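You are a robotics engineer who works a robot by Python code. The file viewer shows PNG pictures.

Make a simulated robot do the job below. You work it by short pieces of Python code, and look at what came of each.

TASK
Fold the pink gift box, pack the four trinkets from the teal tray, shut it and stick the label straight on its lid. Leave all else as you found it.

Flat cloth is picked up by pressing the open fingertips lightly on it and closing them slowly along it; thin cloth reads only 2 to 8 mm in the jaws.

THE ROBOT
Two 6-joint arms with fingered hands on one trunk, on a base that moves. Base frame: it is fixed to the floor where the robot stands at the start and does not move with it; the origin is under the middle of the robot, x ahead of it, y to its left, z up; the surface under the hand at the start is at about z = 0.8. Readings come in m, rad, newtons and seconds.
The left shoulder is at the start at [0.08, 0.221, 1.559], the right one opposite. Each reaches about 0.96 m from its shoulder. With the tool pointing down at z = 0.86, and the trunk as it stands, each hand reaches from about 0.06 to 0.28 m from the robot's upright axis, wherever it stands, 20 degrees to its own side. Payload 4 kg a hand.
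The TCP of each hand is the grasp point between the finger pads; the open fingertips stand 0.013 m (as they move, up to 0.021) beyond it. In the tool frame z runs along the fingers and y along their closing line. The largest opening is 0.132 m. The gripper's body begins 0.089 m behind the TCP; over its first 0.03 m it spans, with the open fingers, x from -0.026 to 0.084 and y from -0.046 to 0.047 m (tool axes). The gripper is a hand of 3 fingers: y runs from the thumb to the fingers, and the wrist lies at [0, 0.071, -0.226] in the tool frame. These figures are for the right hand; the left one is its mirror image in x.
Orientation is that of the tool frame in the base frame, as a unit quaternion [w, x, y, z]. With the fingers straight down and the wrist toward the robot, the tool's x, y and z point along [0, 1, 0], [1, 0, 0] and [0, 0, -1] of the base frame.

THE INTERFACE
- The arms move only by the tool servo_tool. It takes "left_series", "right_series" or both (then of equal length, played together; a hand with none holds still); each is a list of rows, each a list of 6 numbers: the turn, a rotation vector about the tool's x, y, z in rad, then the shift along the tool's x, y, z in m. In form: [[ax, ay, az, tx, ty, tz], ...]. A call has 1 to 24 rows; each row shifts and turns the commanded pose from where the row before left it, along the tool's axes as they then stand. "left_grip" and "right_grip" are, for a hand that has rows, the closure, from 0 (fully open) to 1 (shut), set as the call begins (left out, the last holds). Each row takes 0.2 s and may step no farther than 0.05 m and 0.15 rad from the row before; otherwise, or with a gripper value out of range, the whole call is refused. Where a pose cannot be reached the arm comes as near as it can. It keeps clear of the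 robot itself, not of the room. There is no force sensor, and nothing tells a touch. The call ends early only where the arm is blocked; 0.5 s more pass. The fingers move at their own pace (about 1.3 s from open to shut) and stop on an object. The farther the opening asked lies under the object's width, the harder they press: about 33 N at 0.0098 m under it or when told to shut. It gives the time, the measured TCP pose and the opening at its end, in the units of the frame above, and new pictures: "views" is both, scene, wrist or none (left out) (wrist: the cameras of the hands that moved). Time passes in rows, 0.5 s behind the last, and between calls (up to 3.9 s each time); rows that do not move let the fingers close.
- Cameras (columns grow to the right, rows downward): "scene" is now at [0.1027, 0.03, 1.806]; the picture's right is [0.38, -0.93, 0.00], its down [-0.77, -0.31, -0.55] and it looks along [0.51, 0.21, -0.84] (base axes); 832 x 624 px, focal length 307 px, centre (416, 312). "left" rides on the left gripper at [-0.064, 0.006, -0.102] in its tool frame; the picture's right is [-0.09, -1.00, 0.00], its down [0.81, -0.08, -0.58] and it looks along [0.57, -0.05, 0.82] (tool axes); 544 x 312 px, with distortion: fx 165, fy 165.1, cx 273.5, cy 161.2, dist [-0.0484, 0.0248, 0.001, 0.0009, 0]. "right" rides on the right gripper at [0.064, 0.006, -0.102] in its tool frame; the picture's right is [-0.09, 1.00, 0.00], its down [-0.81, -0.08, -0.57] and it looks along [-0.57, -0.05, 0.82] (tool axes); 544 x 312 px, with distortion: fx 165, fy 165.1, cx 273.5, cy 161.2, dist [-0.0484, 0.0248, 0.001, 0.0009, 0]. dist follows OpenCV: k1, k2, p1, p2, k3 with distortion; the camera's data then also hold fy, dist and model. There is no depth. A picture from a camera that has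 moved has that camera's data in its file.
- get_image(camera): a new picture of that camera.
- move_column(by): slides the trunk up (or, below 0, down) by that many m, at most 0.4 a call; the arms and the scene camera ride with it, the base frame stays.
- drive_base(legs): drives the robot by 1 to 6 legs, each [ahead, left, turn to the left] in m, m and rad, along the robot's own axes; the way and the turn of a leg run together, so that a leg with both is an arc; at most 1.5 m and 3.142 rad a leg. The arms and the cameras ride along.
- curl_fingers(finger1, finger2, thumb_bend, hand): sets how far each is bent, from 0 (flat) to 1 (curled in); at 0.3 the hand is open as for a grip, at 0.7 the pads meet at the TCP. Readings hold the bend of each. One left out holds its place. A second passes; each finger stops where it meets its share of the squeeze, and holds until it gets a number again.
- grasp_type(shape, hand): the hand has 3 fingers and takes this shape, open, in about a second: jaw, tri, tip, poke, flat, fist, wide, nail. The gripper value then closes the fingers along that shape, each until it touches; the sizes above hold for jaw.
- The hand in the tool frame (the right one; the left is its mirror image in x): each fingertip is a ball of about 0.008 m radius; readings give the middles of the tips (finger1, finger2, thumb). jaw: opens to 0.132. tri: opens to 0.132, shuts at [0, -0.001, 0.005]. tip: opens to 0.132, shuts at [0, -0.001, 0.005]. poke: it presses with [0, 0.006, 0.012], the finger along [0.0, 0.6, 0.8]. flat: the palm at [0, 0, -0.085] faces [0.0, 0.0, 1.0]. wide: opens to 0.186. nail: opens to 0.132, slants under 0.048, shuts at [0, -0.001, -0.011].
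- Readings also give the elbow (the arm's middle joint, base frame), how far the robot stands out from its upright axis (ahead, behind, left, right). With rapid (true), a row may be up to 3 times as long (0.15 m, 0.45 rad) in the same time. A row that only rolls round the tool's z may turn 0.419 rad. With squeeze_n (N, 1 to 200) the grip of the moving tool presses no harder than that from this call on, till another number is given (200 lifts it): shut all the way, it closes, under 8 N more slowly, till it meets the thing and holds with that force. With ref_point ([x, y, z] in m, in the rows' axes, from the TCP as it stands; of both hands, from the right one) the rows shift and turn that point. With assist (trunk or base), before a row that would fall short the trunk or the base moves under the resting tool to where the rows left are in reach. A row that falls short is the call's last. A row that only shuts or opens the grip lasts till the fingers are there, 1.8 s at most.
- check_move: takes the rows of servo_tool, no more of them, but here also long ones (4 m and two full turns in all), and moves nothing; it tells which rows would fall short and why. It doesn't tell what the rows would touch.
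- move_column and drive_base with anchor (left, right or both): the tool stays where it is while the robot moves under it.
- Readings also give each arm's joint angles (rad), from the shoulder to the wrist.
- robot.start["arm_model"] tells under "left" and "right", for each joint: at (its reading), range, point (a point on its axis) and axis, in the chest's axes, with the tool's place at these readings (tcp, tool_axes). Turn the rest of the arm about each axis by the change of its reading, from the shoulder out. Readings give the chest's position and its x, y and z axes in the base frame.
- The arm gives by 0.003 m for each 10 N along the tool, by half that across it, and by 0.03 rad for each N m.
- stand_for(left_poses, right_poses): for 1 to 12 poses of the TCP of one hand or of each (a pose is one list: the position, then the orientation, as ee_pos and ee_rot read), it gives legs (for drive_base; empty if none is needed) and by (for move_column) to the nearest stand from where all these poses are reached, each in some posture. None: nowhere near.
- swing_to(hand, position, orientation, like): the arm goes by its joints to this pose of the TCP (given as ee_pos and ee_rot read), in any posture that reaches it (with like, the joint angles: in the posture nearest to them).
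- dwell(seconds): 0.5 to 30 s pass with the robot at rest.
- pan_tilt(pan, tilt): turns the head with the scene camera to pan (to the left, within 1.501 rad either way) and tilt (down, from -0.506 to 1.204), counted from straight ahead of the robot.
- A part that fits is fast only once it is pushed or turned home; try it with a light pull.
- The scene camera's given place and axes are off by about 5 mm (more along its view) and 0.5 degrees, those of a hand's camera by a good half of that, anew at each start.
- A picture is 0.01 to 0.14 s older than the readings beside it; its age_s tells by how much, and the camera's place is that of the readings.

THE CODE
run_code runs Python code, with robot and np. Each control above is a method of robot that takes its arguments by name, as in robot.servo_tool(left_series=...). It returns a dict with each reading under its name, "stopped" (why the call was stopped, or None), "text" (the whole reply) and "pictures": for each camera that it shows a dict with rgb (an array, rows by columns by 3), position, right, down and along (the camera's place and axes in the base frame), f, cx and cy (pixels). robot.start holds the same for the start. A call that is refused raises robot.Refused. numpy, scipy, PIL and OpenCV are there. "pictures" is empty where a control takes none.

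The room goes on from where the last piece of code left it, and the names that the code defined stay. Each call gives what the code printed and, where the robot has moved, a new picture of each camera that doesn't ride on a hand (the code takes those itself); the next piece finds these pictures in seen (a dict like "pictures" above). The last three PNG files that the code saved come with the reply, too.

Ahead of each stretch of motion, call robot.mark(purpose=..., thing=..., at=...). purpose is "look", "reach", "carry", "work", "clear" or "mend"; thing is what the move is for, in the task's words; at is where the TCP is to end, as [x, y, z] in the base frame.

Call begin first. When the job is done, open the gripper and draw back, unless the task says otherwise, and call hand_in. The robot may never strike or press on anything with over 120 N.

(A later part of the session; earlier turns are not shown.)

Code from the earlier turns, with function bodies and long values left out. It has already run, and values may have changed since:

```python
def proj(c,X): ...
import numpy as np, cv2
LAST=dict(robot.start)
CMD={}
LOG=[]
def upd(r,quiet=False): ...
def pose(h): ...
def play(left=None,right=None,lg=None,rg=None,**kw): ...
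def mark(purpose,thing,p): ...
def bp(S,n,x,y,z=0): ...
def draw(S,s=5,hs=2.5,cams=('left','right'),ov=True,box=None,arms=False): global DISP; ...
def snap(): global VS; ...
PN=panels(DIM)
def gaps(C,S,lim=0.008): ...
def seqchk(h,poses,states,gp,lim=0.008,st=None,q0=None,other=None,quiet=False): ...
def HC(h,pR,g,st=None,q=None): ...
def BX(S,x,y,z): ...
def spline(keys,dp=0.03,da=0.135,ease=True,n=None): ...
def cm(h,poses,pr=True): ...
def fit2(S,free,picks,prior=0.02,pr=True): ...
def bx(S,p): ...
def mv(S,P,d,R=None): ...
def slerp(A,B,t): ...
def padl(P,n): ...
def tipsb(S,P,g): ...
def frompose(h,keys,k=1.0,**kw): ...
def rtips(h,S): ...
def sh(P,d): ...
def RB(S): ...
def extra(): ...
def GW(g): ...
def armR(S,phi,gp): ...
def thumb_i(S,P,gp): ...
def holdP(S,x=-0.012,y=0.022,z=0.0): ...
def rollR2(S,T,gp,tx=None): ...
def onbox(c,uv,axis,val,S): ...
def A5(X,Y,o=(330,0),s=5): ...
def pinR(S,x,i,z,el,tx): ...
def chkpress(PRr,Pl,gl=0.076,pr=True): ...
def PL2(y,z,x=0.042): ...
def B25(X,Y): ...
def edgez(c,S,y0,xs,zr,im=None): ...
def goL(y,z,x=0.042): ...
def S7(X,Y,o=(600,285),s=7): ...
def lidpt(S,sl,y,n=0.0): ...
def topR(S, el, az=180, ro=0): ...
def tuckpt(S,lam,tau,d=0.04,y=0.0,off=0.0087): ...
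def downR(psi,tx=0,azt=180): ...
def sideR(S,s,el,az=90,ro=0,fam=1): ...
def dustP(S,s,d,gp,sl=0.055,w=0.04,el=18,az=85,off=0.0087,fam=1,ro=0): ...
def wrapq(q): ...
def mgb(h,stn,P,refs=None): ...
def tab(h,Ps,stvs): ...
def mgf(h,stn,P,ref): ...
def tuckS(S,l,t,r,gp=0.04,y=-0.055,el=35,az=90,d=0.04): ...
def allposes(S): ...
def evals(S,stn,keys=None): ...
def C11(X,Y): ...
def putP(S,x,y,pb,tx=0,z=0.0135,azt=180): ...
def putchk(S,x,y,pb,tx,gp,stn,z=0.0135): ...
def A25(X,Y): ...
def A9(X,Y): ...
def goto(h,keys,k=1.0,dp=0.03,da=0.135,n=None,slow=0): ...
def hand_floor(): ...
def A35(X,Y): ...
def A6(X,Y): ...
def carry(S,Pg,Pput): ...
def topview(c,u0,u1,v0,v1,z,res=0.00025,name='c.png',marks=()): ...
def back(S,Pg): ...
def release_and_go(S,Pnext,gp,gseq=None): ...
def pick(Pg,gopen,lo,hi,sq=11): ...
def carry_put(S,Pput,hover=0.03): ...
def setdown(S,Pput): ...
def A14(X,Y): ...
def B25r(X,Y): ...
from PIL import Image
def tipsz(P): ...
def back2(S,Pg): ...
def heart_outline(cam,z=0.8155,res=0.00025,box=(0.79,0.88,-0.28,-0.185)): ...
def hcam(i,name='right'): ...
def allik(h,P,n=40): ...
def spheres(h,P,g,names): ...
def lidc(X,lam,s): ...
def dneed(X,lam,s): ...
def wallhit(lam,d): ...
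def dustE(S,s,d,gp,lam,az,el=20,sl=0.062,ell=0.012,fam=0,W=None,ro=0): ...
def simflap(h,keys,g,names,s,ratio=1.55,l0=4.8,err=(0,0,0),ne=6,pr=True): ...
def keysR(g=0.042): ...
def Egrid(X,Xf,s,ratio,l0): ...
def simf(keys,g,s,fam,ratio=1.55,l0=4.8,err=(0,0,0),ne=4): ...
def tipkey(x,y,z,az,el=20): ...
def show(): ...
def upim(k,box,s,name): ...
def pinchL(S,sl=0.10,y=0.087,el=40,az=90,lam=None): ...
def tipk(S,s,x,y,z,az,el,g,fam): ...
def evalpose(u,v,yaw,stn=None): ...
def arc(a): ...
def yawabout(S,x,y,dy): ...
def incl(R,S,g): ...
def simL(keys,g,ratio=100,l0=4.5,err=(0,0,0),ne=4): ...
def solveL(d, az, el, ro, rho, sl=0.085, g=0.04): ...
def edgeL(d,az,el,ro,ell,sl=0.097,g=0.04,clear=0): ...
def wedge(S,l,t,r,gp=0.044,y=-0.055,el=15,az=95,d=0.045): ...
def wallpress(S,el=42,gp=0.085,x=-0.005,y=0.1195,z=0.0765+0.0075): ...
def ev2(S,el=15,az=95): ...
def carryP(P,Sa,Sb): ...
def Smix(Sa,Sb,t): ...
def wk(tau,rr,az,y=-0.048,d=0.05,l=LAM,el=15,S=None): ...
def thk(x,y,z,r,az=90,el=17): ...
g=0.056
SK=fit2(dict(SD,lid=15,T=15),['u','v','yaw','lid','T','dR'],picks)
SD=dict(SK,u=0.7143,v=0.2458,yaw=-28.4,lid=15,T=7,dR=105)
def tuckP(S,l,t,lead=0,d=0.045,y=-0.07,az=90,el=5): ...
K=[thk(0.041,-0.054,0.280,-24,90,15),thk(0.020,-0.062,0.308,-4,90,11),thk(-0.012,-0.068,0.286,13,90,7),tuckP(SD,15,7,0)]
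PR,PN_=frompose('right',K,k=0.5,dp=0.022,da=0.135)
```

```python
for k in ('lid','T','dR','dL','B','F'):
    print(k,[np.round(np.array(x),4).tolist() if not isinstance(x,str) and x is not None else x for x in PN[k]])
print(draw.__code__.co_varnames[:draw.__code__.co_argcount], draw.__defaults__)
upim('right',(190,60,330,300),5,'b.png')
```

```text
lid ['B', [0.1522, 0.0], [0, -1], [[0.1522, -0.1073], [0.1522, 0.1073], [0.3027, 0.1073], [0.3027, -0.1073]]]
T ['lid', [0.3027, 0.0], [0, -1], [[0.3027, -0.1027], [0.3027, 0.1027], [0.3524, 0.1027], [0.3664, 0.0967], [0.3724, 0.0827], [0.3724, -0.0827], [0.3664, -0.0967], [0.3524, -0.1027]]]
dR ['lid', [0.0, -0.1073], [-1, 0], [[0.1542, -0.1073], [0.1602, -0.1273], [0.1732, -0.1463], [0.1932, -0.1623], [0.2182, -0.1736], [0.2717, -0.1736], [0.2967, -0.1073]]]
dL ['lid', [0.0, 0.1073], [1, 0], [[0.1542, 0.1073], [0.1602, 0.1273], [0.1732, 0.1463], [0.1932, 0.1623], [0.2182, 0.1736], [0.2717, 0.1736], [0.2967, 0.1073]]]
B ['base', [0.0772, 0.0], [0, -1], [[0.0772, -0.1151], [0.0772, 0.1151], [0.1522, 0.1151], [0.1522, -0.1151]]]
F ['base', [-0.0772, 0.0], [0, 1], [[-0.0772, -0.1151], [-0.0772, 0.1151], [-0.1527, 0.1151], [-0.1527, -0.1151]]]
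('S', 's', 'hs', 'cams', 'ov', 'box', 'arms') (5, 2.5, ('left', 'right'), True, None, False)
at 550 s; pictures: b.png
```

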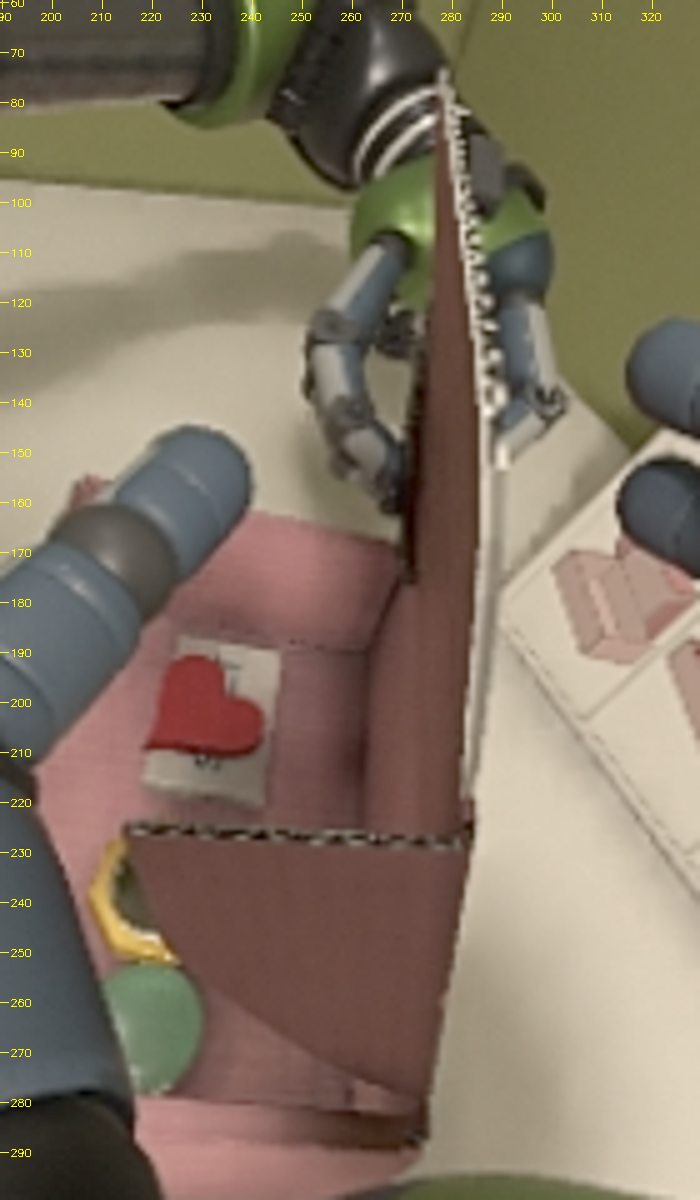

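```python
picks=[('right','dR',(0.2967,-0.1073),283,228),('right','dR',(0.2717,-0.1736),214.5,225.3),
('right','B',(0.1522,-0.1151),274,289),
('right','T',('e',(0.3724,0.08),(0.3724,-0.08)),285,117),('right','T',('e',(0.3027,-0.1027),(0.3524,-0.1027)),287,180),
('right','T',(0.3724,0.0827),278.5,76),
('scene','F',(-0.1527,0.1151),293.7,358.7),('scene','F',(-0.1527,-0.1151),367.3,399.5),
('scene','dR',(0.2967,-0.1073),381,334.5),('scene','T',('e',(0.3724,0.08),(0.3724,-0.08)),340,309.5)]
S1=fit2(SD,['u','v','yaw','lid','T','dR'],picks)
for c_,n,w,u_,v_ in picks:
    if w[0]!='e': print(c_,n,w,np.round(proj(VS[c_],bp(S1,n,*w)),1),u_,v_)
print(bx(S1,pose('right')[0]), bx(S1,tuckP(S1,S1['lid'],S1['T'])[0]))
```

```text
{'u': 0.7156, 'v': 0.2455, 'yaw': -28.9079, 'lid': 14.9488, 'T': 1.8785, 'dR': 104.0749} res [ 0.   1.5 -0.4 -0.2  1.2 -0.9 -0.1  0.4  0.4 -3.7  0.6  0.1 -2.3 -0.7  1.6 -0.4  0.6]
right dR (0.2967, -0.1073) [283.  229.5] 283 228
right dR (0.2717, -0.1736) [214.1 225.1] 214.5 225.3
right B (0.1522, -0.1151) [275.2 288.1] 274 289
right T (0.3724, 0.0827) [278.9  72.3] 278.5 76
scene F (-0.1527, 0.1151) [294.3 358.8] 293.7 358.7
scene F (-0.1527, -0.1151) [365.  398.8] 367.3 399.5
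scene dR (0.2967, -0.1073) [382.6 334.1] 381 334.5
[ 0.0219 -0.0778  0.2634] [ 0.0257 -0.075   0.2655]
at 550 s; pictures: none, as the robot has not moved
```

```python
S1['T']=2.0
PT=tuckP(S1,15,2,4,y=-0.072)
PR,_=frompose('right',[PT],k=0.9,n=2)
PL=[CMD['left']]*4+[sh(CMD['left'],[0,0,0.0015]),sh(CMD['left'],[0,0,0.003])]
mark('reach','tuck flap of the gift box lid',PT[0])
play(left=PL,right=padl(PR,6),rg=1.0,squeeze_n=60)
extra()
print(LAST['right_fingertips'],LAST['right_bend'],LAST['left_fingertips'])
snap()
print(rtips('right',S1),rtips('left',S1))
Image.fromarray(np.vstack([VS['left']['rgb'],VS['right']['rgb']])).resize((1088,1248)).save('b.png')
upim('scene',(260,270,440,420),6,'a.png')
```

```text
left p [0.8025 0.2745 0.9589] err mm [ 1.8 -0.8  2.8] deg [-0.3 -0.  -0.3] gap 0.0136 q [ 0.42  0.42  1.2   1.25 -1.67  2.86]
right p [0.7013 0.1658 1.0676] err mm [ 0.5 -3.9  0.6] deg [ 0.3 -0.  -0.1] gap 0.0111 q [-0.34 -0.12  2.04  1.23 -1.5   0.16]
['t: 552.3'] None
[[0.0119, 0.016, 0.0064], [-0.0112, 0.0132, 0.0057], [-0.0013, -0.0142, 0.004]] [0.65, 0.67, 0.67] [[-0.0117, 0.016, 0.003], [0.0114, 0.0231, 0.0037], [0.0007, -0.0012, 0.0003]]
[array([ 0.0369, -0.0694,  0.2824]), array([ 0.0425, -0.072 ,  0.2599]), array([ 0.0133, -0.0728,  0.2595])] [array([0.0459, 0.0682, 0.1455]), array([0.0396, 0.0574, 0.1661]), array([0.0632, 0.0669, 0.1579])]
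at 553 s; pictures: scene, b.png, a.png
```

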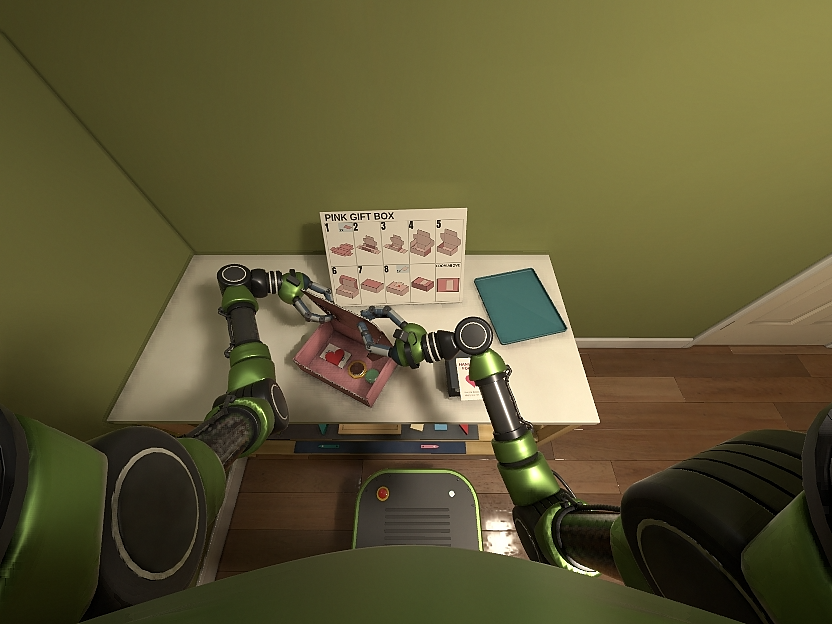

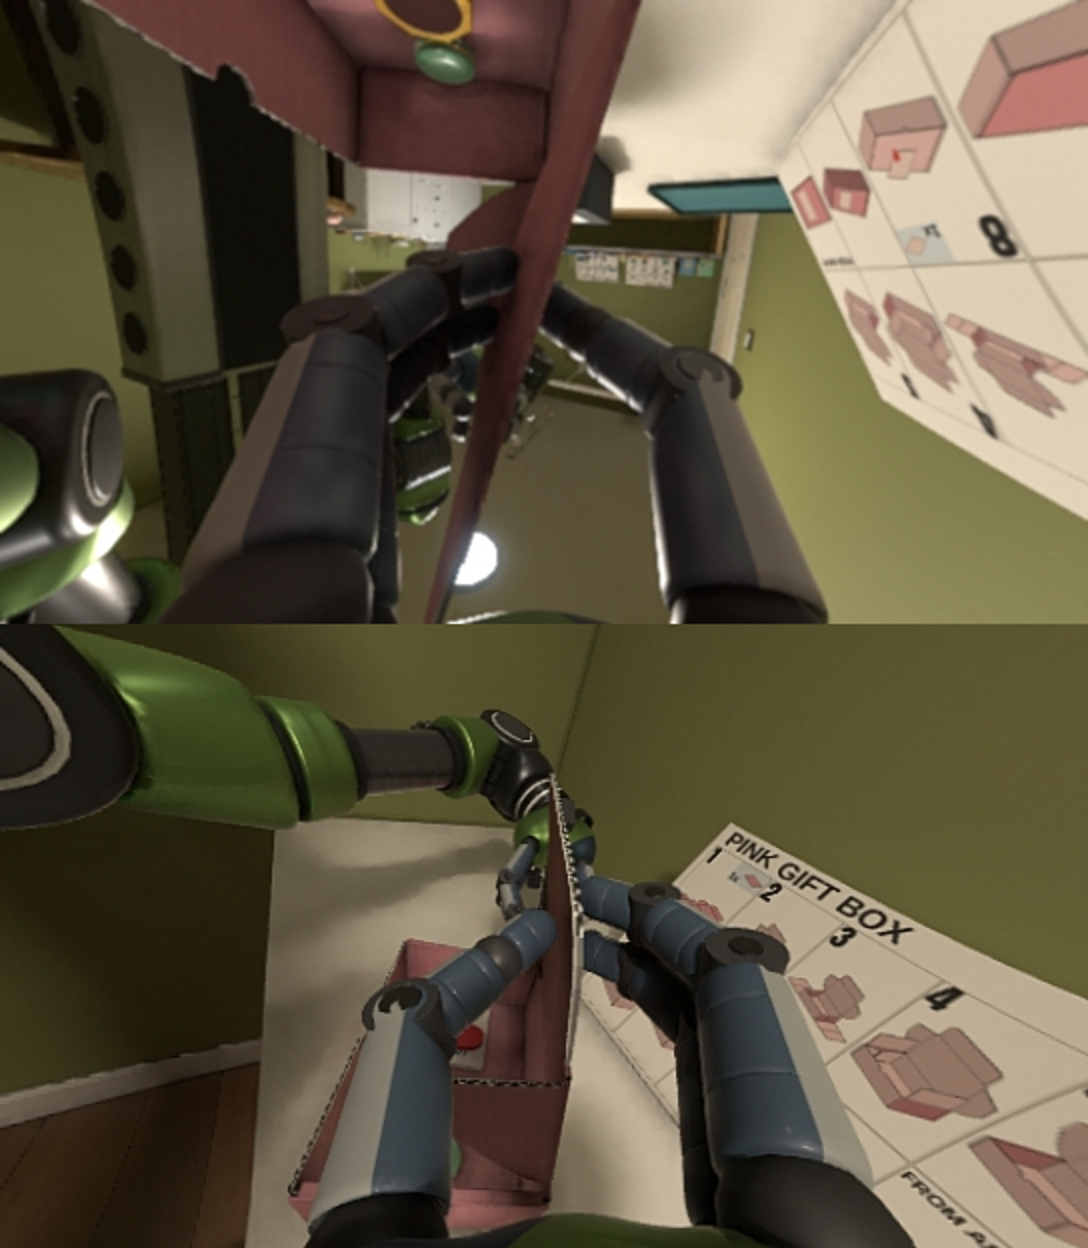

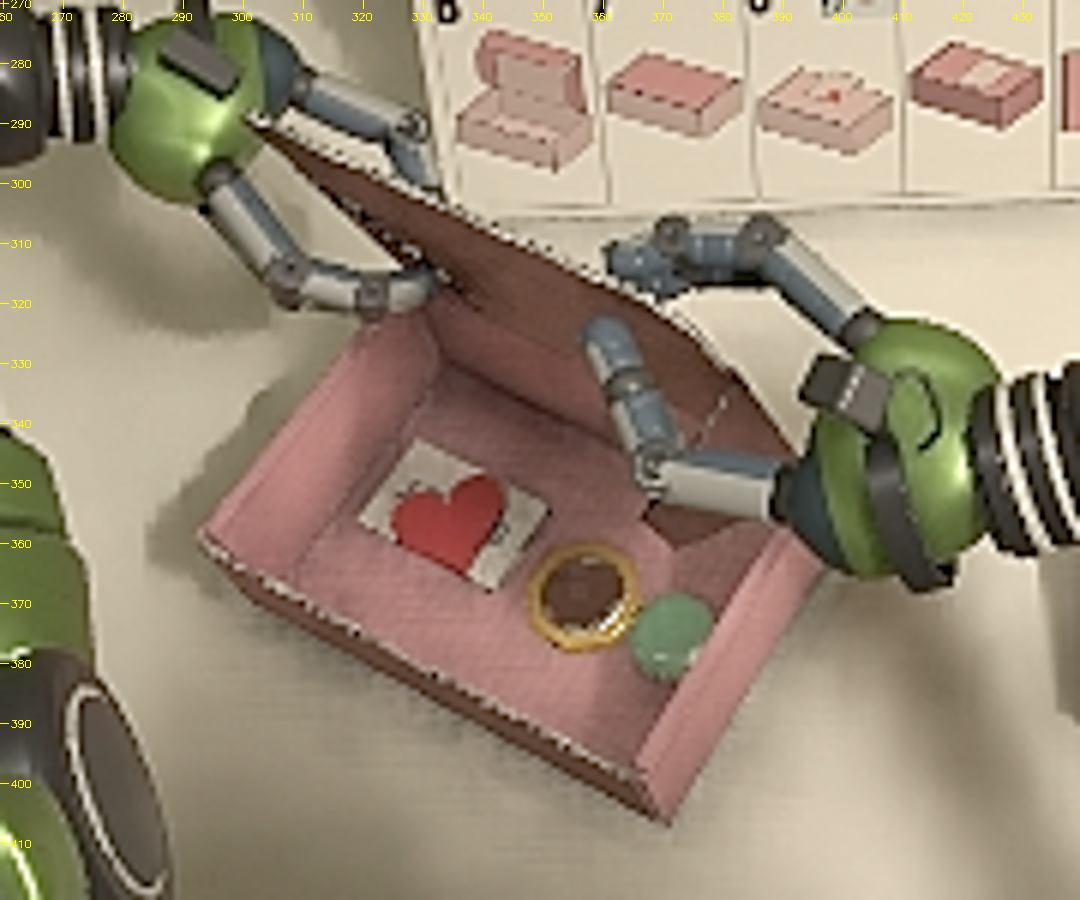

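```python
snap()
upim('right',(230,110,340,200),8,'b.png')
S2=dict(S1);S2['dL']=105;S2['lid']=14.3
pL=pose('left');Rb=RB(S2).T@pL[1]
print(np.round(Rb,2), bx(S2,pL[0]))
PW=wallpress(S2)
print(np.round(RB(S2).T@PW[1],2), bx(S2,PW[0]), tipsb(S2,PW,0.085))
for gp in (0.13,0.15,0.174):
    print(gp,tipsb(S2,pL,gp))
    print({k:round(v*1000,1) for k,v in gaps(HC('left',pL,gp),S2,0.015).items()})
print(np.round([bx(S2,bp(S2,'dL',*p)) for p in PN['dL'][3]],4))
```

```text
[[ 0.03 -1.    0.08]
 [-0.42 -0.08 -0.9 ]
 [ 0.91 -0.   -0.42]] [0.062  0.0674 0.1574]
[[-0.12 -0.99 -0.01]
 [-0.66  0.09 -0.74]
 [ 0.74 -0.08 -0.67]] [-0.0048  0.1269  0.084 ] [array([-0.0564,  0.1195,  0.0855]), array([-0.0536,  0.1354,  0.0678]), array([0.0464, 0.1195, 0.0855])]
0.13 [array([-0.01  ,  0.0519,  0.166 ]), array([-0.0108,  0.0619,  0.1442]), array([0.136 , 0.0698, 0.1559])]
{('f10', 'dL'): np.float64(6.5), ('f11', 'dL'): np.float64(-7.0), ('f12', 'dL'): np.float64(-0.2), ('f20', 'dL'): np.float64(-2.3), ('f21', 'dL'): np.float64(-4.9), ('f22', 'dL'): np.float64(7.0)}
0.15 [array([-0.02  ,  0.0511,  0.166 ]), array([-0.0207,  0.0611,  0.1442]), array([0.146 , 0.0706, 0.1559])]
{('f10', 'dL'): np.float64(8.8), ('f11', 'dL'): np.float64(-1.5), ('f12', 'dL'): np.float64(4.0), ('f20', 'dL'): np.float64(1.0), ('f21', 'dL'): np.float64(-1.7), ('f22', 'dL'): np.float64(5.8)}
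0.174 [array([-0.0319,  0.0501,  0.1659]), array([-0.0327,  0.0601,  0.1442]), array([0.158 , 0.0716, 0.156 ])]
{('f10', 'dL'): np.float64(12.6), ('f11', 'dL'): np.float64(5.6), ('f12', 'dL'): np.float64(9.9), ('f20', 'dL'): np.float64(5.9), ('f21', 'dL'): np.float64(3.1), ('f22', 'dL'): np.float64(8.7)}
[[ 0.0774  0.1073  0.0769]
 [ 0.0572  0.1021  0.0782]
 [ 0.0363  0.0972  0.0864]
 [ 0.0165  0.0931  0.1021]
 [-0.0001  0.0901  0.1238]
 [-0.0128  0.0901  0.1758]
 [ 0.0434  0.1073  0.2153]]
at 553 s; pictures: b.png
```

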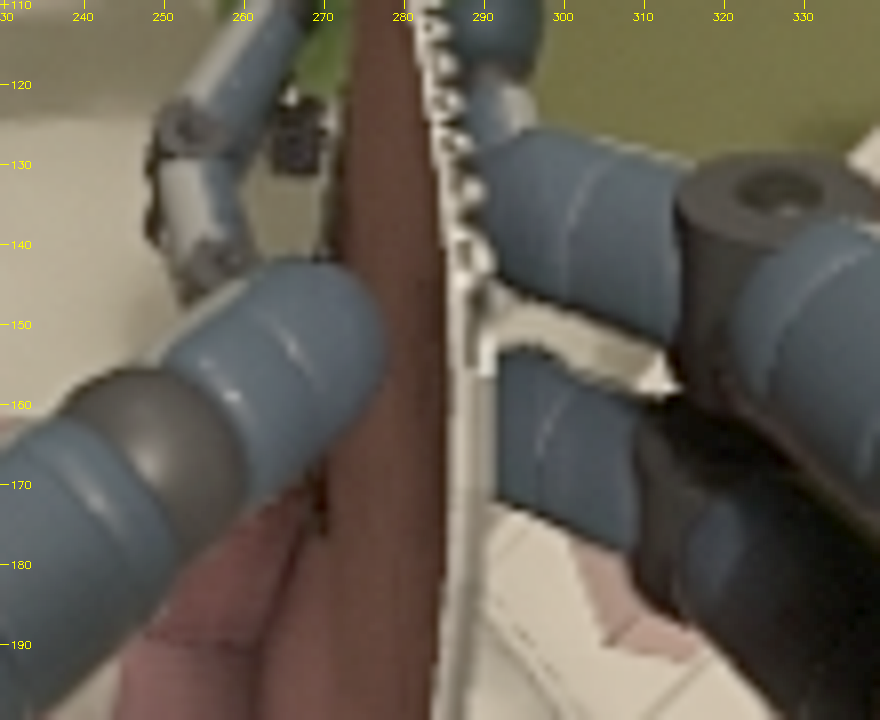

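```python
upd(robot.dwell(seconds=0.8))
print(LAST['right_finger_gap'],LAST['right_fingertips'],LAST['right_bend'],LAST['left_fingertips'])
snap()
upim('right',(230,110,340,200),8,'b.png')
```

```text
0.0051 [[0.012, 0.0117, 0.0042], [-0.0128, 0.0085, 0.0037], [-0.0005, -0.0029, 0.0003]] [0.68, 0.7, 0.75] [[-0.0117, 0.016, 0.003], [0.0115, 0.0206, 0.004], [0.0007, -0.0012, 0.0003]]
at 553 s; pictures: scene, b.png
```

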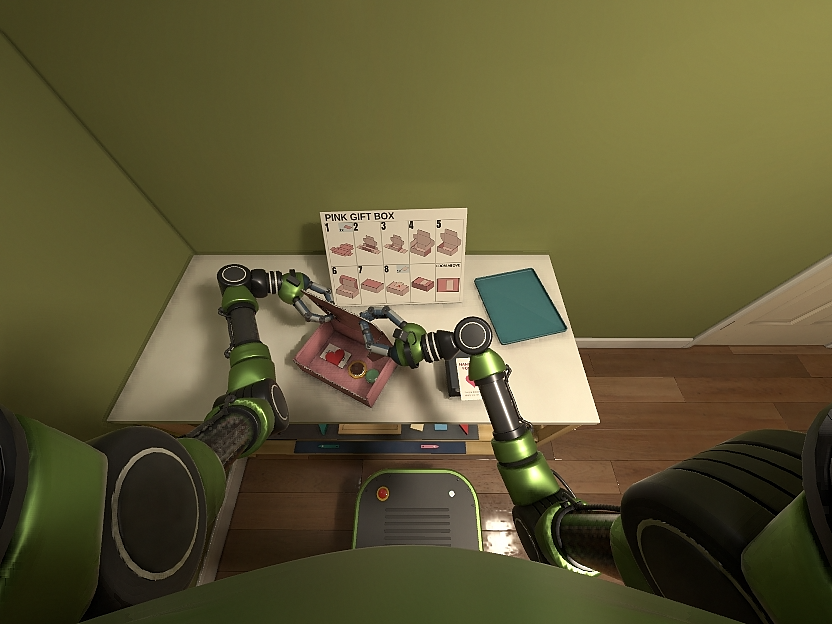

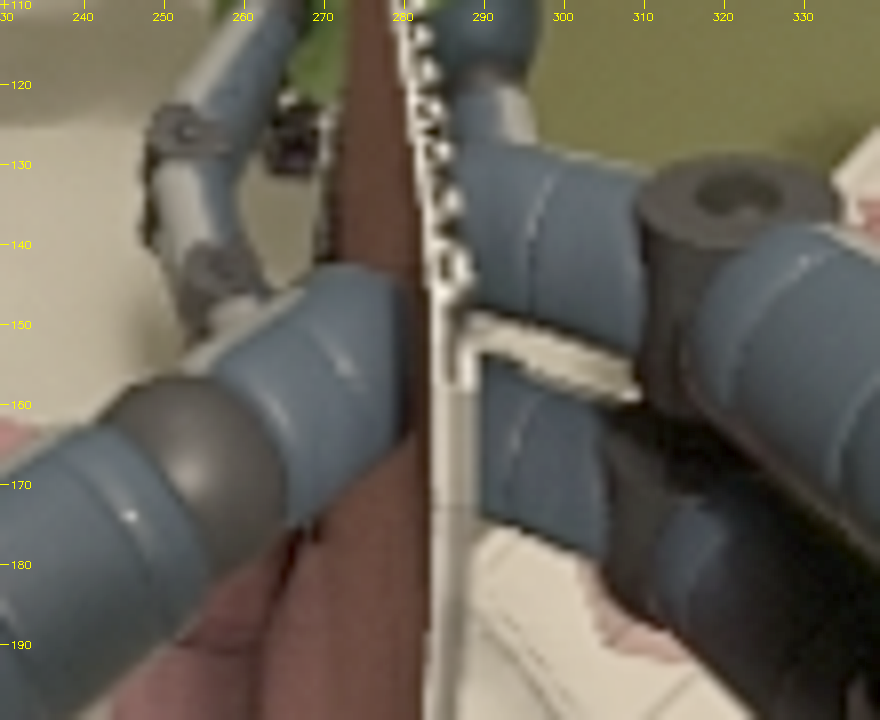

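```python
print(type(LOG),len(LOG),type(LOG[-1]))
rows=set()
for e in LOG:
    d=e if isinstance(e,dict) else [x for x in e if isinstance(x,dict)][0]
    for h in ('left','right'):
        if h+'_bend' in d and h+'_fingertips' in d:
            rows.add((d[h+'_bend'][0],round(d[h+'_fingertips'][0][1],3),round(d[h+'_fingertips'][0][2],3),d.get(h+'_shape')))
last=None
for r_ in sorted(rows):
    if last is None or r_[0]-last>=0.03: print(r_);last=r_[0]
```

```text
<class 'list'> 228 <class 'dict'>
(0.01, 0.103, -0.013, 'wide')
(0.04, 0.1, -0.013, 'wide')
(0.09, 0.096, -0.009, 'wide')
(0.14, 0.09, -0.006, 'wide')
(0.19, 0.086, -0.003, 'wide')
(0.22, 0.082, 0.0, 'wide')
(0.25, 0.08, 0.001, 'wide')
(0.3, 0.074, 0.005, 'jaw')
(0.37, 0.062, 0.005, 'jaw')
(0.42, 0.054, 0.005, 'jaw')
(0.45, 0.05, 0.005, 'wide')
(0.49, 0.042, 0.005, 'wide')
(0.52, 0.037, 0.005, 'wide')
(0.55, 0.033, 0.005, 'jaw')
(0.59, 0.026, 0.005, 'jaw')
(0.62, 0.022, 0.004, 'wide')
(0.65, 0.016, 0.006, 'wide')
(0.68, 0.011, 0.005, 'wide')
(0.72, 0.002, 0.004, 'wide')
at 553 s; pictures: none, as the robot has not moved
```

```python
mark('clear','left dust flap of the lid',pose('left')[0])
upd(robot.curl_fingers(finger1=0.04,finger2=0.04,hand='left'))
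show() if False else None
print(LAST['left_fingertips'],LAST['left_bend'],LAST['right_fingertips'],LAST['stopped'])
print(pose('left')[0]-CMD['left'][0],pose('right')[0]-CMD['right'][0])
snap()
Image.fromarray(np.vstack([VS['left']['rgb'],VS['right']['rgb']])).resize((1088,1248)).save('b.png')
upim('scene',(260,270,440,420),6,'a.png')
```

```text
[[-0.0115, 0.0913, -0.0066], [0.0117, 0.0912, -0.0049], [0.0001, -0.0008, 0.0021]] [0.14, 0.14, 0.71] [[0.012, 0.0117, 0.0042], [-0.0128, 0.0085, 0.0037], [-0.0005, -0.0029, 0.0003]] None
[ 0.0011 -0.0008  0.001 ] [ 0.0001 -0.0039  0.0012]
at 555 s; pictures: scene, b.png, a.png
```

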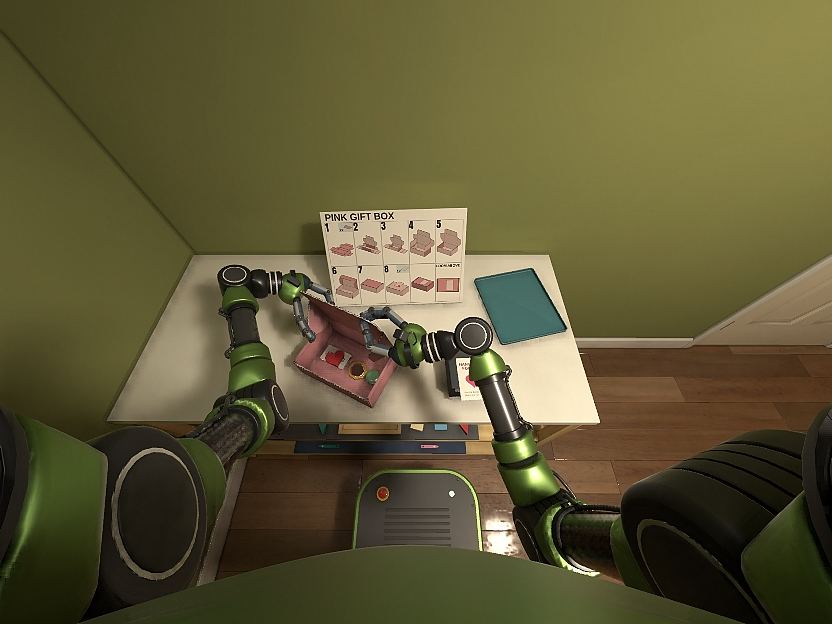

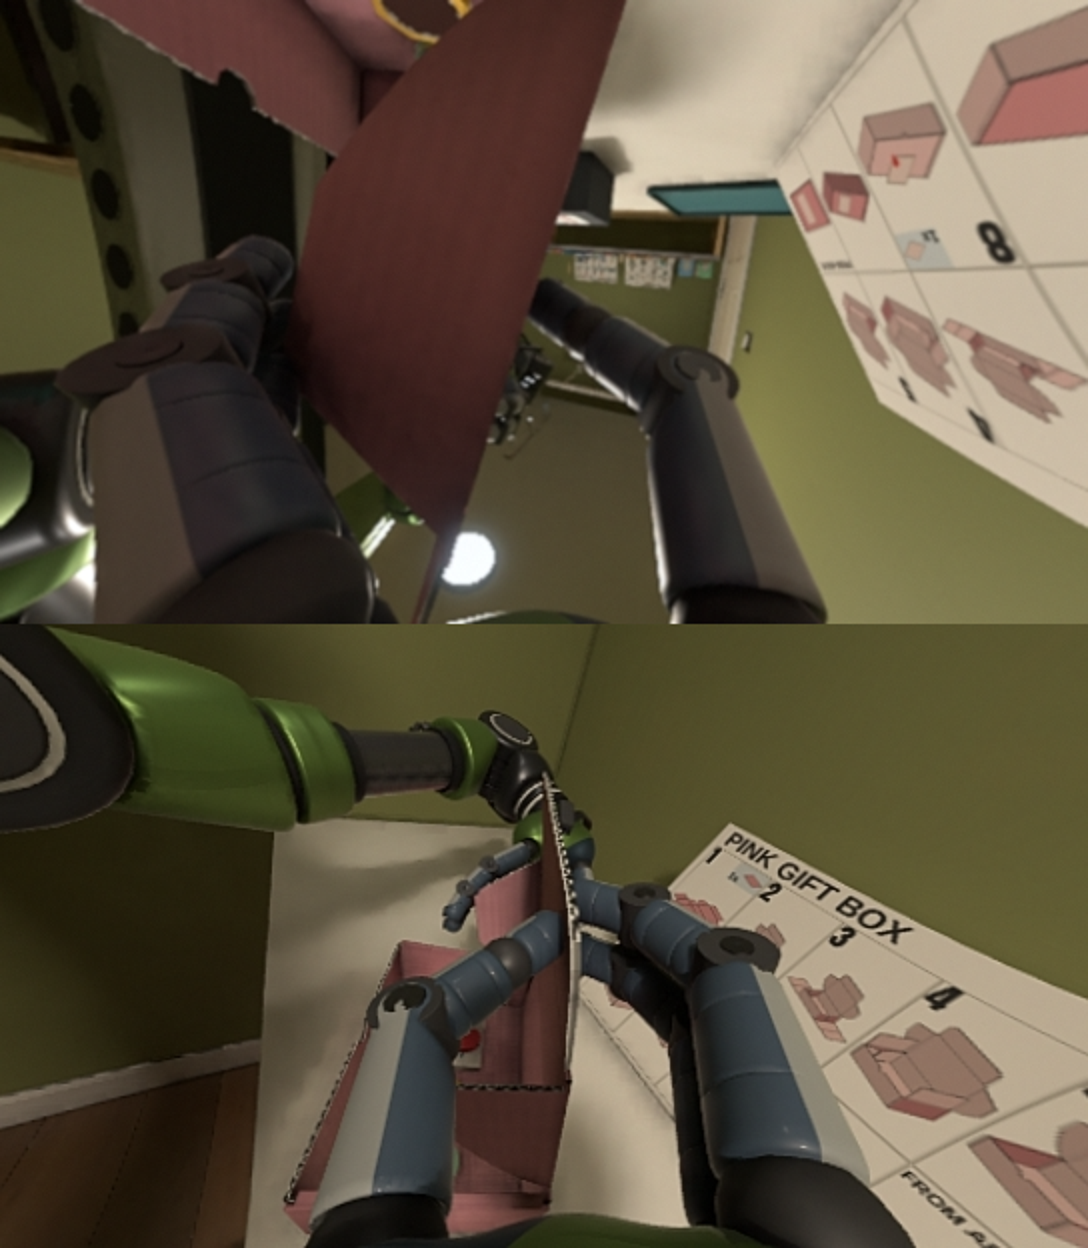

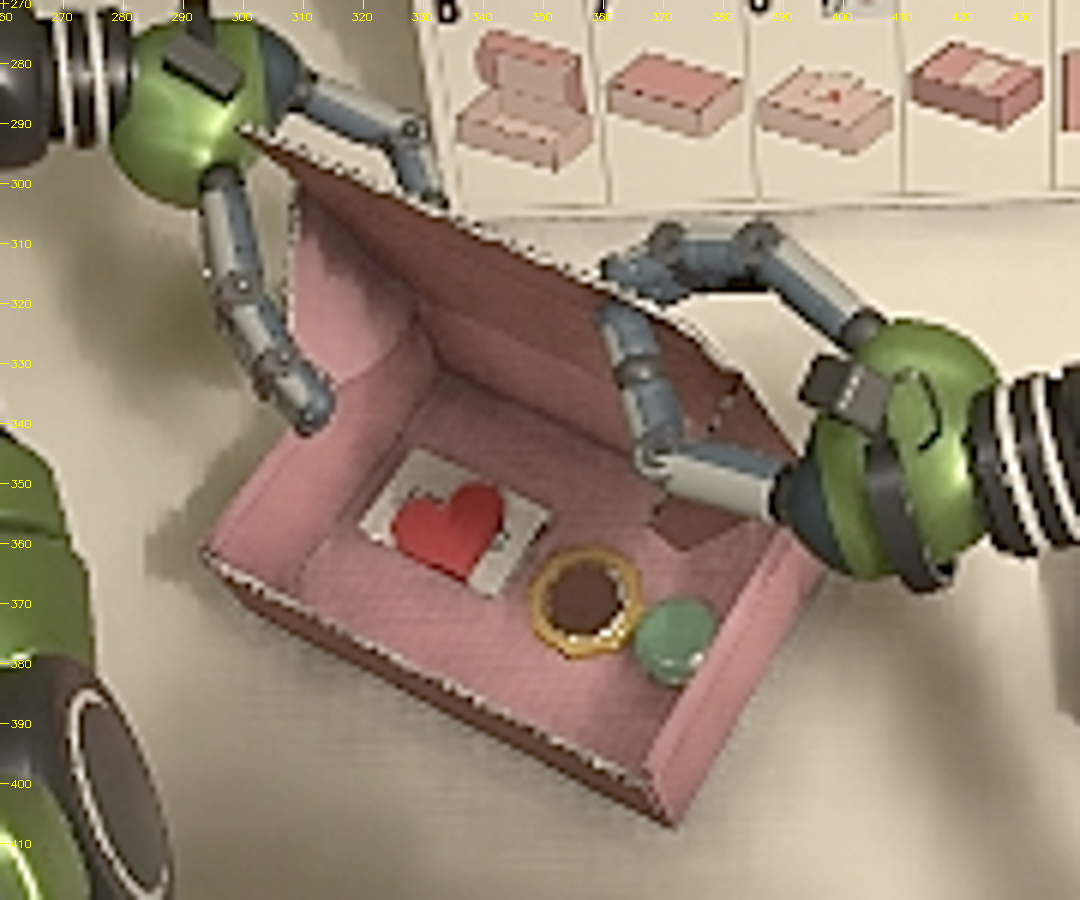

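```python
snap()
upim('left',(20,0,330,312),3,'a.png')
upim('right',(130,60,330,312),4,'b.png')
```

```text
at 555 s; pictures: a.png, b.png
```

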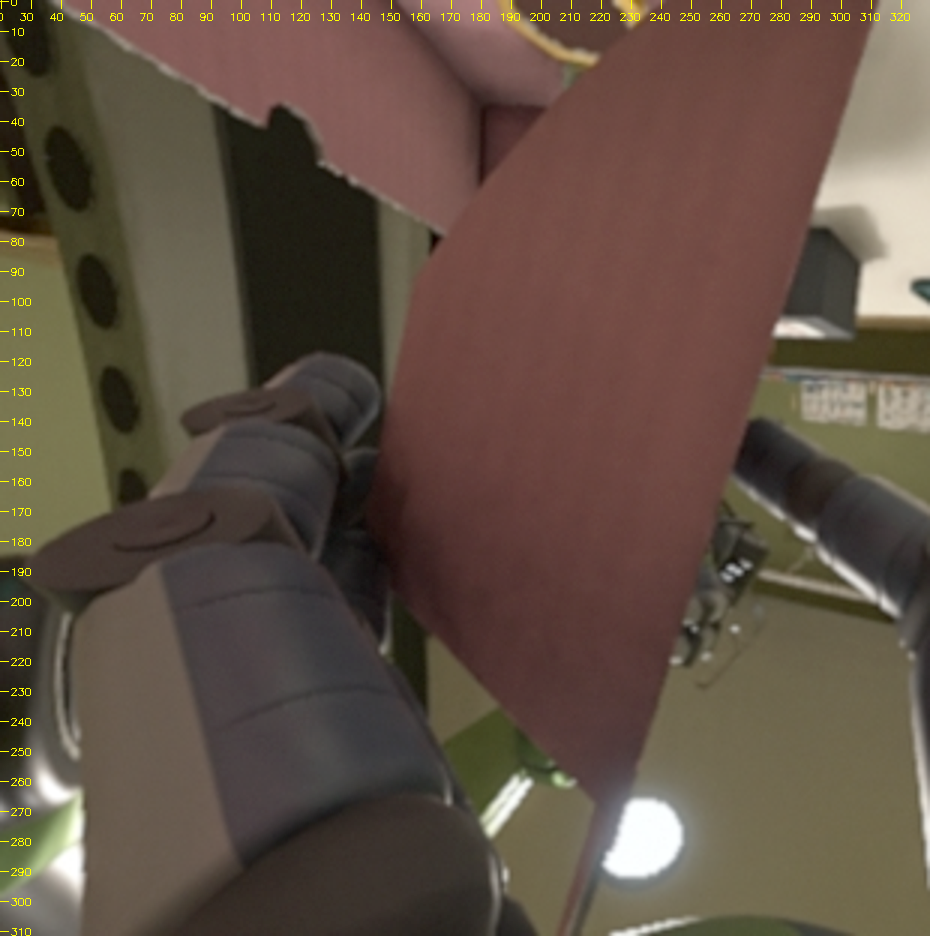

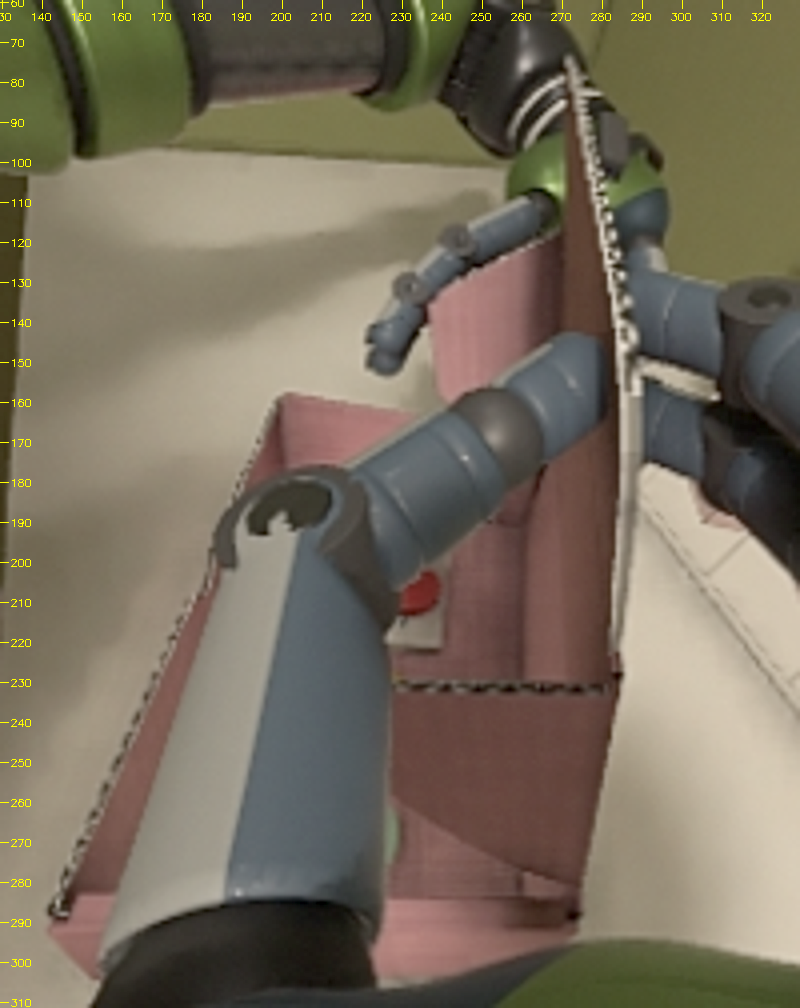

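```python
picks=[('right','dR',(0.2967,-0.1073),283,231.5),('right','B',(0.1522,-0.1151),273,288),
('right','F',(-0.1527,-0.1151),144,288),('right','F',(-0.1527,0.1151),199.5,158.5),
('right','T',('e',(0.3724,0.08),(0.3724,-0.08)),281,112),('right','T',('e',(0.3027,-0.1027),(0.3524,-0.1027)),286.5,180),
('right','dL',(0.2717,0.1736),236.5,133),
('left','dL',(0.2717,0.1736),141.5,172),('left','dL',(0.2182,0.1736),157.5,95),('left','dL',('e',(0.1542,0.1073),(0.2967,0.1073)),262,160),
('left','F',('e',(-0.1527,0.1151),(-0.1527,-0.1151)),70,19),('left','F',('e',(-0.1527,0.1151),(-0.1527,-0.1151)),160,73.5),
('scene','F',(-0.1527,0.1151),293.7,360.7),('scene','F',(-0.1527,-0.1151),367.3,401.5),
('scene','dR',(0.2967,-0.1073),383,332.5),('scene','T',('e',(0.3724,0.08),(0.3724,-0.08)),340,308.5)]
S2=fit2(S2,['u','v','yaw','lid','T','dL'],picks)
S2b=fit2(S2,['u','v','yaw','lid','T','dL','pitch','roll','z'],picks)
print(rtips('right',S2),rtips('left',S2))
```

```text
{'u': 0.7109, 'v': 0.2451, 'yaw': -26.7787, 'lid': 14.0748, 'T': 0.546, 'dL': 109.5932} res [-1.2  0.6  2.2  0.8 -0.8 -0.3  0.8  0.8 -0.1  0.  -0.7  0.9  0.3  7.9  2.7 -4.3 -2.9  0.9  1.4  0.2  1.6 -0.3 -1.6  0.5  1.1  0.4]
{'u': 0.7102, 'v': 0.2455, 'yaw': -26.7485, 'lid': 14.4084, 'T': 1.097, 'dL': 109.5301, 'pitch': 0.5593, 'roll': -0.013, 'z': 0.8016} res [-0.8  0.7  2.1  0.8 -1.  -0.6  0.8  0.5 -0.3 -0.2 -0.5  1.1  0.5  7.5  2.6 -5.  -2.8 -0.3  0.8  0.1  1.5 -0.3 -1.7  0.6  1.   0.4]
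[array([ 0.0339, -0.0704,  0.2817]), array([ 0.0395, -0.0732,  0.2575]), array([ 0.0243, -0.0749,  0.2652])] [array([-0.0239,  0.0738,  0.1481]), array([-0.0232,  0.0626,  0.1685]), array([0.0687, 0.0654, 0.1548])]
at 555 s; pictures: none, as the robot has not moved
```

```python
S2['pitch']=0;S2['roll']=0;S2['T']=1.0;S2['lid']=14.2
pL=(pose('left')[0],CMD['left'][1]);PW=wallpress(S2)
print(bx(S2,pL[0]))
K1=mv(S2,pL,[0.002,0.04,0.0]);K2=(BX(S2,0.050,0.148,0.143),slerp(pL[1],PW[1],0.3))
A1,N1=frompose('left',[K1,K2],k=1.0,dp=0.028)
K3=mv(S2,PW,[0.008,0.014,0.028]);K4=mv(S2,PW,[0,0,0.006])
N2=spline([K2,K3,K4],dp=0.026)
seqchk('left',N1,S2,0.186,lim=0.012)
seqchk('left',N1,S2,0.0,lim=0.012)
seqchk('left',N2,S2,0.085,lim=0.012,other=HC('right',pose('right'),0.003))
cm('left',A1+N2)
```

```text
[0.0679 0.0673 0.1556]
left 5 rows; ikerr 0.0000 margin [1.35 1.55 0.85 1.62 0.28 0.17] max step 0.10 other (9,) q end [ 0.52  0.61  0.89  1.18 -1.72  2.62]
    ('f21', 'dL') rows 0-0 min 8.0 mm at 0
    ('f22', 'dL') rows 0-0 min 6.3 mm at 0
left 5 rows; ikerr 0.0000 margin [1.35 1.55 0.85 1.62 0.28 0.17] max step 0.10 other (9,) q end [ 0.52  0.61  0.89  1.18 -1.72  2.62]
    ('f11', 'lid') rows 0-1 min 3.4 mm at 0
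    ('f11', 'dL') rows 0-1 min -9.5 mm at 0
    ('f12', 'lid') rows 0-2 min -8.0 mm at 0
    ('f12', 'dL') rows 0-2 min -8.0 mm at 1
    ('f20', 'dL') rows 0-0 min 3.4 mm at 0
    ('f21', 'lid') rows 0-1 min -2.3 mm at 0
    ('f21', 'dL') rows 0-1 min -9.4 mm at 0
    ('f22', 'lid') rows 0-2 min -8.0 mm at 0
    ('f22', 'dL') rows 0-2 min -8.0 mm at 1
    ('th2', 'lid') rows 0-2 min 5.0 mm at 2
    ('th2', 'dL') rows 2-2 min 6.7 mm at 2
left 5 rows; ikerr 0.0001 margin [1.31 1.55 0.92 1.7  0.22 0.4 ] max step 0.11 other (np.float64(0.182), 'elbow', 'th1', 0) q end [ 0.55  0.4   1.17  1.08 -1.77  2.45]
    ('f12', 'eFL') rows 4-4 min 9.3 mm at 4
    ('f12', 'SL') rows 4-4 min 5.7 mm at 4
    ('f12', 'tL') rows 4-4 min 8.8 mm at 4
    ('f22', 'eFL') rows 4-4 min 10.3 mm at 4
    ('f22', 'SL') rows 4-4 min 8.5 mm at 4
    ('f22', 'tL') rows 4-4 min 5.5 mm at 4
    ('f22', 'IL') rows 4-4 min 10.0 mm at 4
    ('th2', 'eBL') rows 4-4 min 11.5 mm at 4
    ('th2', 'SL') rows 4-4 min 7.8 mm at 4
    ('th2', 'tL') rows 4-4 min 4.7 mm at 4
    ('th2', 'IL') rows 4-4 min 9.1 mm at 4
    ('th2', 'dL') rows 4-4 min 9.2 mm at 4
   CM: every row is in reach
at 555 s; pictures: scene
```

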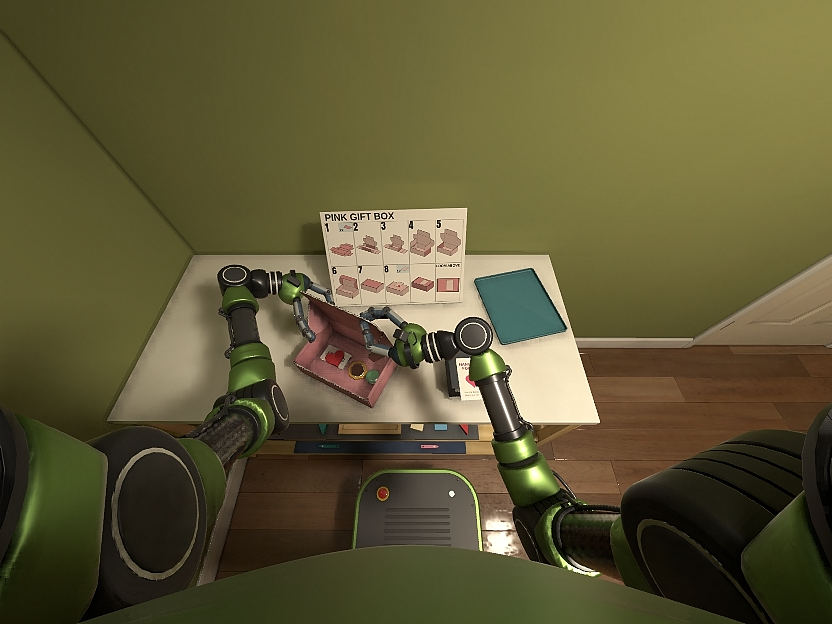

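```python
import dis,io
s_=io.StringIO();dis.dis(play,file=s_);L=[l for l in s_.getvalue().split('\n') if any(k in l for k in('LOAD_CONST','LOAD_GLOBAL','LOAD_FAST','POP_JUMP','STORE_'))]
print(' | '.join(l.split('(')[-1].rstrip(')') if '(' in l else l.split()[-2] for l in L))
```

```text
Traceback (most recent call last):
  File "code462", line 3, in <module>
    print(' | '.join(l.split('(')[-1].rstrip(')') if '(' in l else l.split()[-2] for l in L))
          ~~~~~~~~~~^^^^^^^^^^^^^^^^^^^^^^^^^^^^^^^^^^^^^^^^^^^^^^^^^^^^^^^^^^^^^^^^^^^^^^^^
  File "code462", line 3, in <genexpr>
    print(' | '.join(l.split('(')[-1].rstrip(')') if '(' in l else l.split()[-2] for l in L))
                                                                   ~~~~~~~~~^^^^
IndexError: list index out of range
at 555 s; pictures: none, as the robot has not moved
```

```python
print(' '.join((i.argrepr if 'LOAD' in i.opname or 'STORE' in i.opname else '<'+i.opname[4:]+'>') for i in dis.get_instructions(play) if any(k in i.opname for k in('LOAD','POP_JUMP','STORE_'))))
```

```text
'left' left 'right' right h s h, s s <JUMP_IF_NOT_NONE> h list + NULL s S h s max + NULL <code object <genexpr> at 0x7f5e05a95830, file "<string>", line 34> S values + NULL|self n S h len + NULL S, h n <JUMP_IF_TRUE> resample + NULL CMD h S, h n S, h  int + NULL np ceil + NULL|self n 24 k int + NULL np ceil + NULL|self n, k m range + NULL 0 n, m i dict + NULL kw a 'left' lg 'right' rg h, g h, S <JUMP_IF_TRUE> rows_of + NULL h, S h i, i m a, h '_series'  g <JUMP_IF_NOT_NONE> i 0 <JUMP_IF_TRUE> float + NULL g a, h '_grip'  g GRIP h  upd + NULL robot servo_tool () a r S h, S h i, i m -1 CMD h  r get + NULL|self 'stopped' <JUMP_IF_TRUE> print + NULL 'STOPPED in chunk' i show + NULL r s h
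at 555 s; pictures: none, as the robot has not moved
```

```python
PW=wallpress(S2,y=0.1185)
K3=mv(S2,PW,[0.008,0.014,0.028]);K4=mv(S2,PW,[0,0,0.005])
mark('reach','left side wall of the gift box',K4[0])
play(left=A1)
print(LAST['left_fingertips'])
A2,N2=frompose('left',[K3,K4],k=0.8,dp=0.02)
play(left=A2,lg=GW(0.085))
extra()
snap()
print(rtips('left',S2),rtips('right',S2))
Image.fromarray(np.vstack([VS['left']['rgb'],VS['right']['rgb']])).resize((1088,1248)).save('b.png')
upim('scene',(260,270,440,420),6,'a.png')
```

```text
left p [0.821  0.3545 0.9464] err mm [-0.1 -1.   1.4] deg [-0.   0.3 -0.1] gap 0.0874 q [ 0.52  0.59  0.92  1.18 -1.74  2.64]
right p [0.7008 0.1658 1.0683] err mm [-0.  -3.8  1.3] deg [ 0.2 -0.1 -0.2] gap 0.005 q [-0.34 -0.12  2.05  1.23 -1.5   0.16]
[[-0.012, 0.1002, -0.0102], [0.0114, 0.1001, -0.0102], [0.0001, -0.0008, 0.0021]]
left p [0.7636 0.3605 0.8892] err mm [ 0.2  0.1 -0.2] deg [ 0.1  0.1 -0.1] gap 0.0853 q [ 0.55  0.39  1.19  1.08 -1.77  2.46]
right p [0.7007 0.1657 1.0683] err mm [-0.1 -3.9  1.3] deg [ 0.2 -0.1 -0.2] gap 0.0043 q [-0.34 -0.12  2.04  1.23 -1.5   0.16]
['t: 558.2'] None
[array([-0.0577,  0.1355,  0.0707]), array([-0.0603,  0.1202,  0.0886]), array([0.0419, 0.1189, 0.0893])] [array([ 0.0324, -0.0708,  0.2818]), array([ 0.0394, -0.0733,  0.2576]), array([ 0.0242, -0.0751,  0.2653])]
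at 558 s; pictures: scene, b.png, a.png
```

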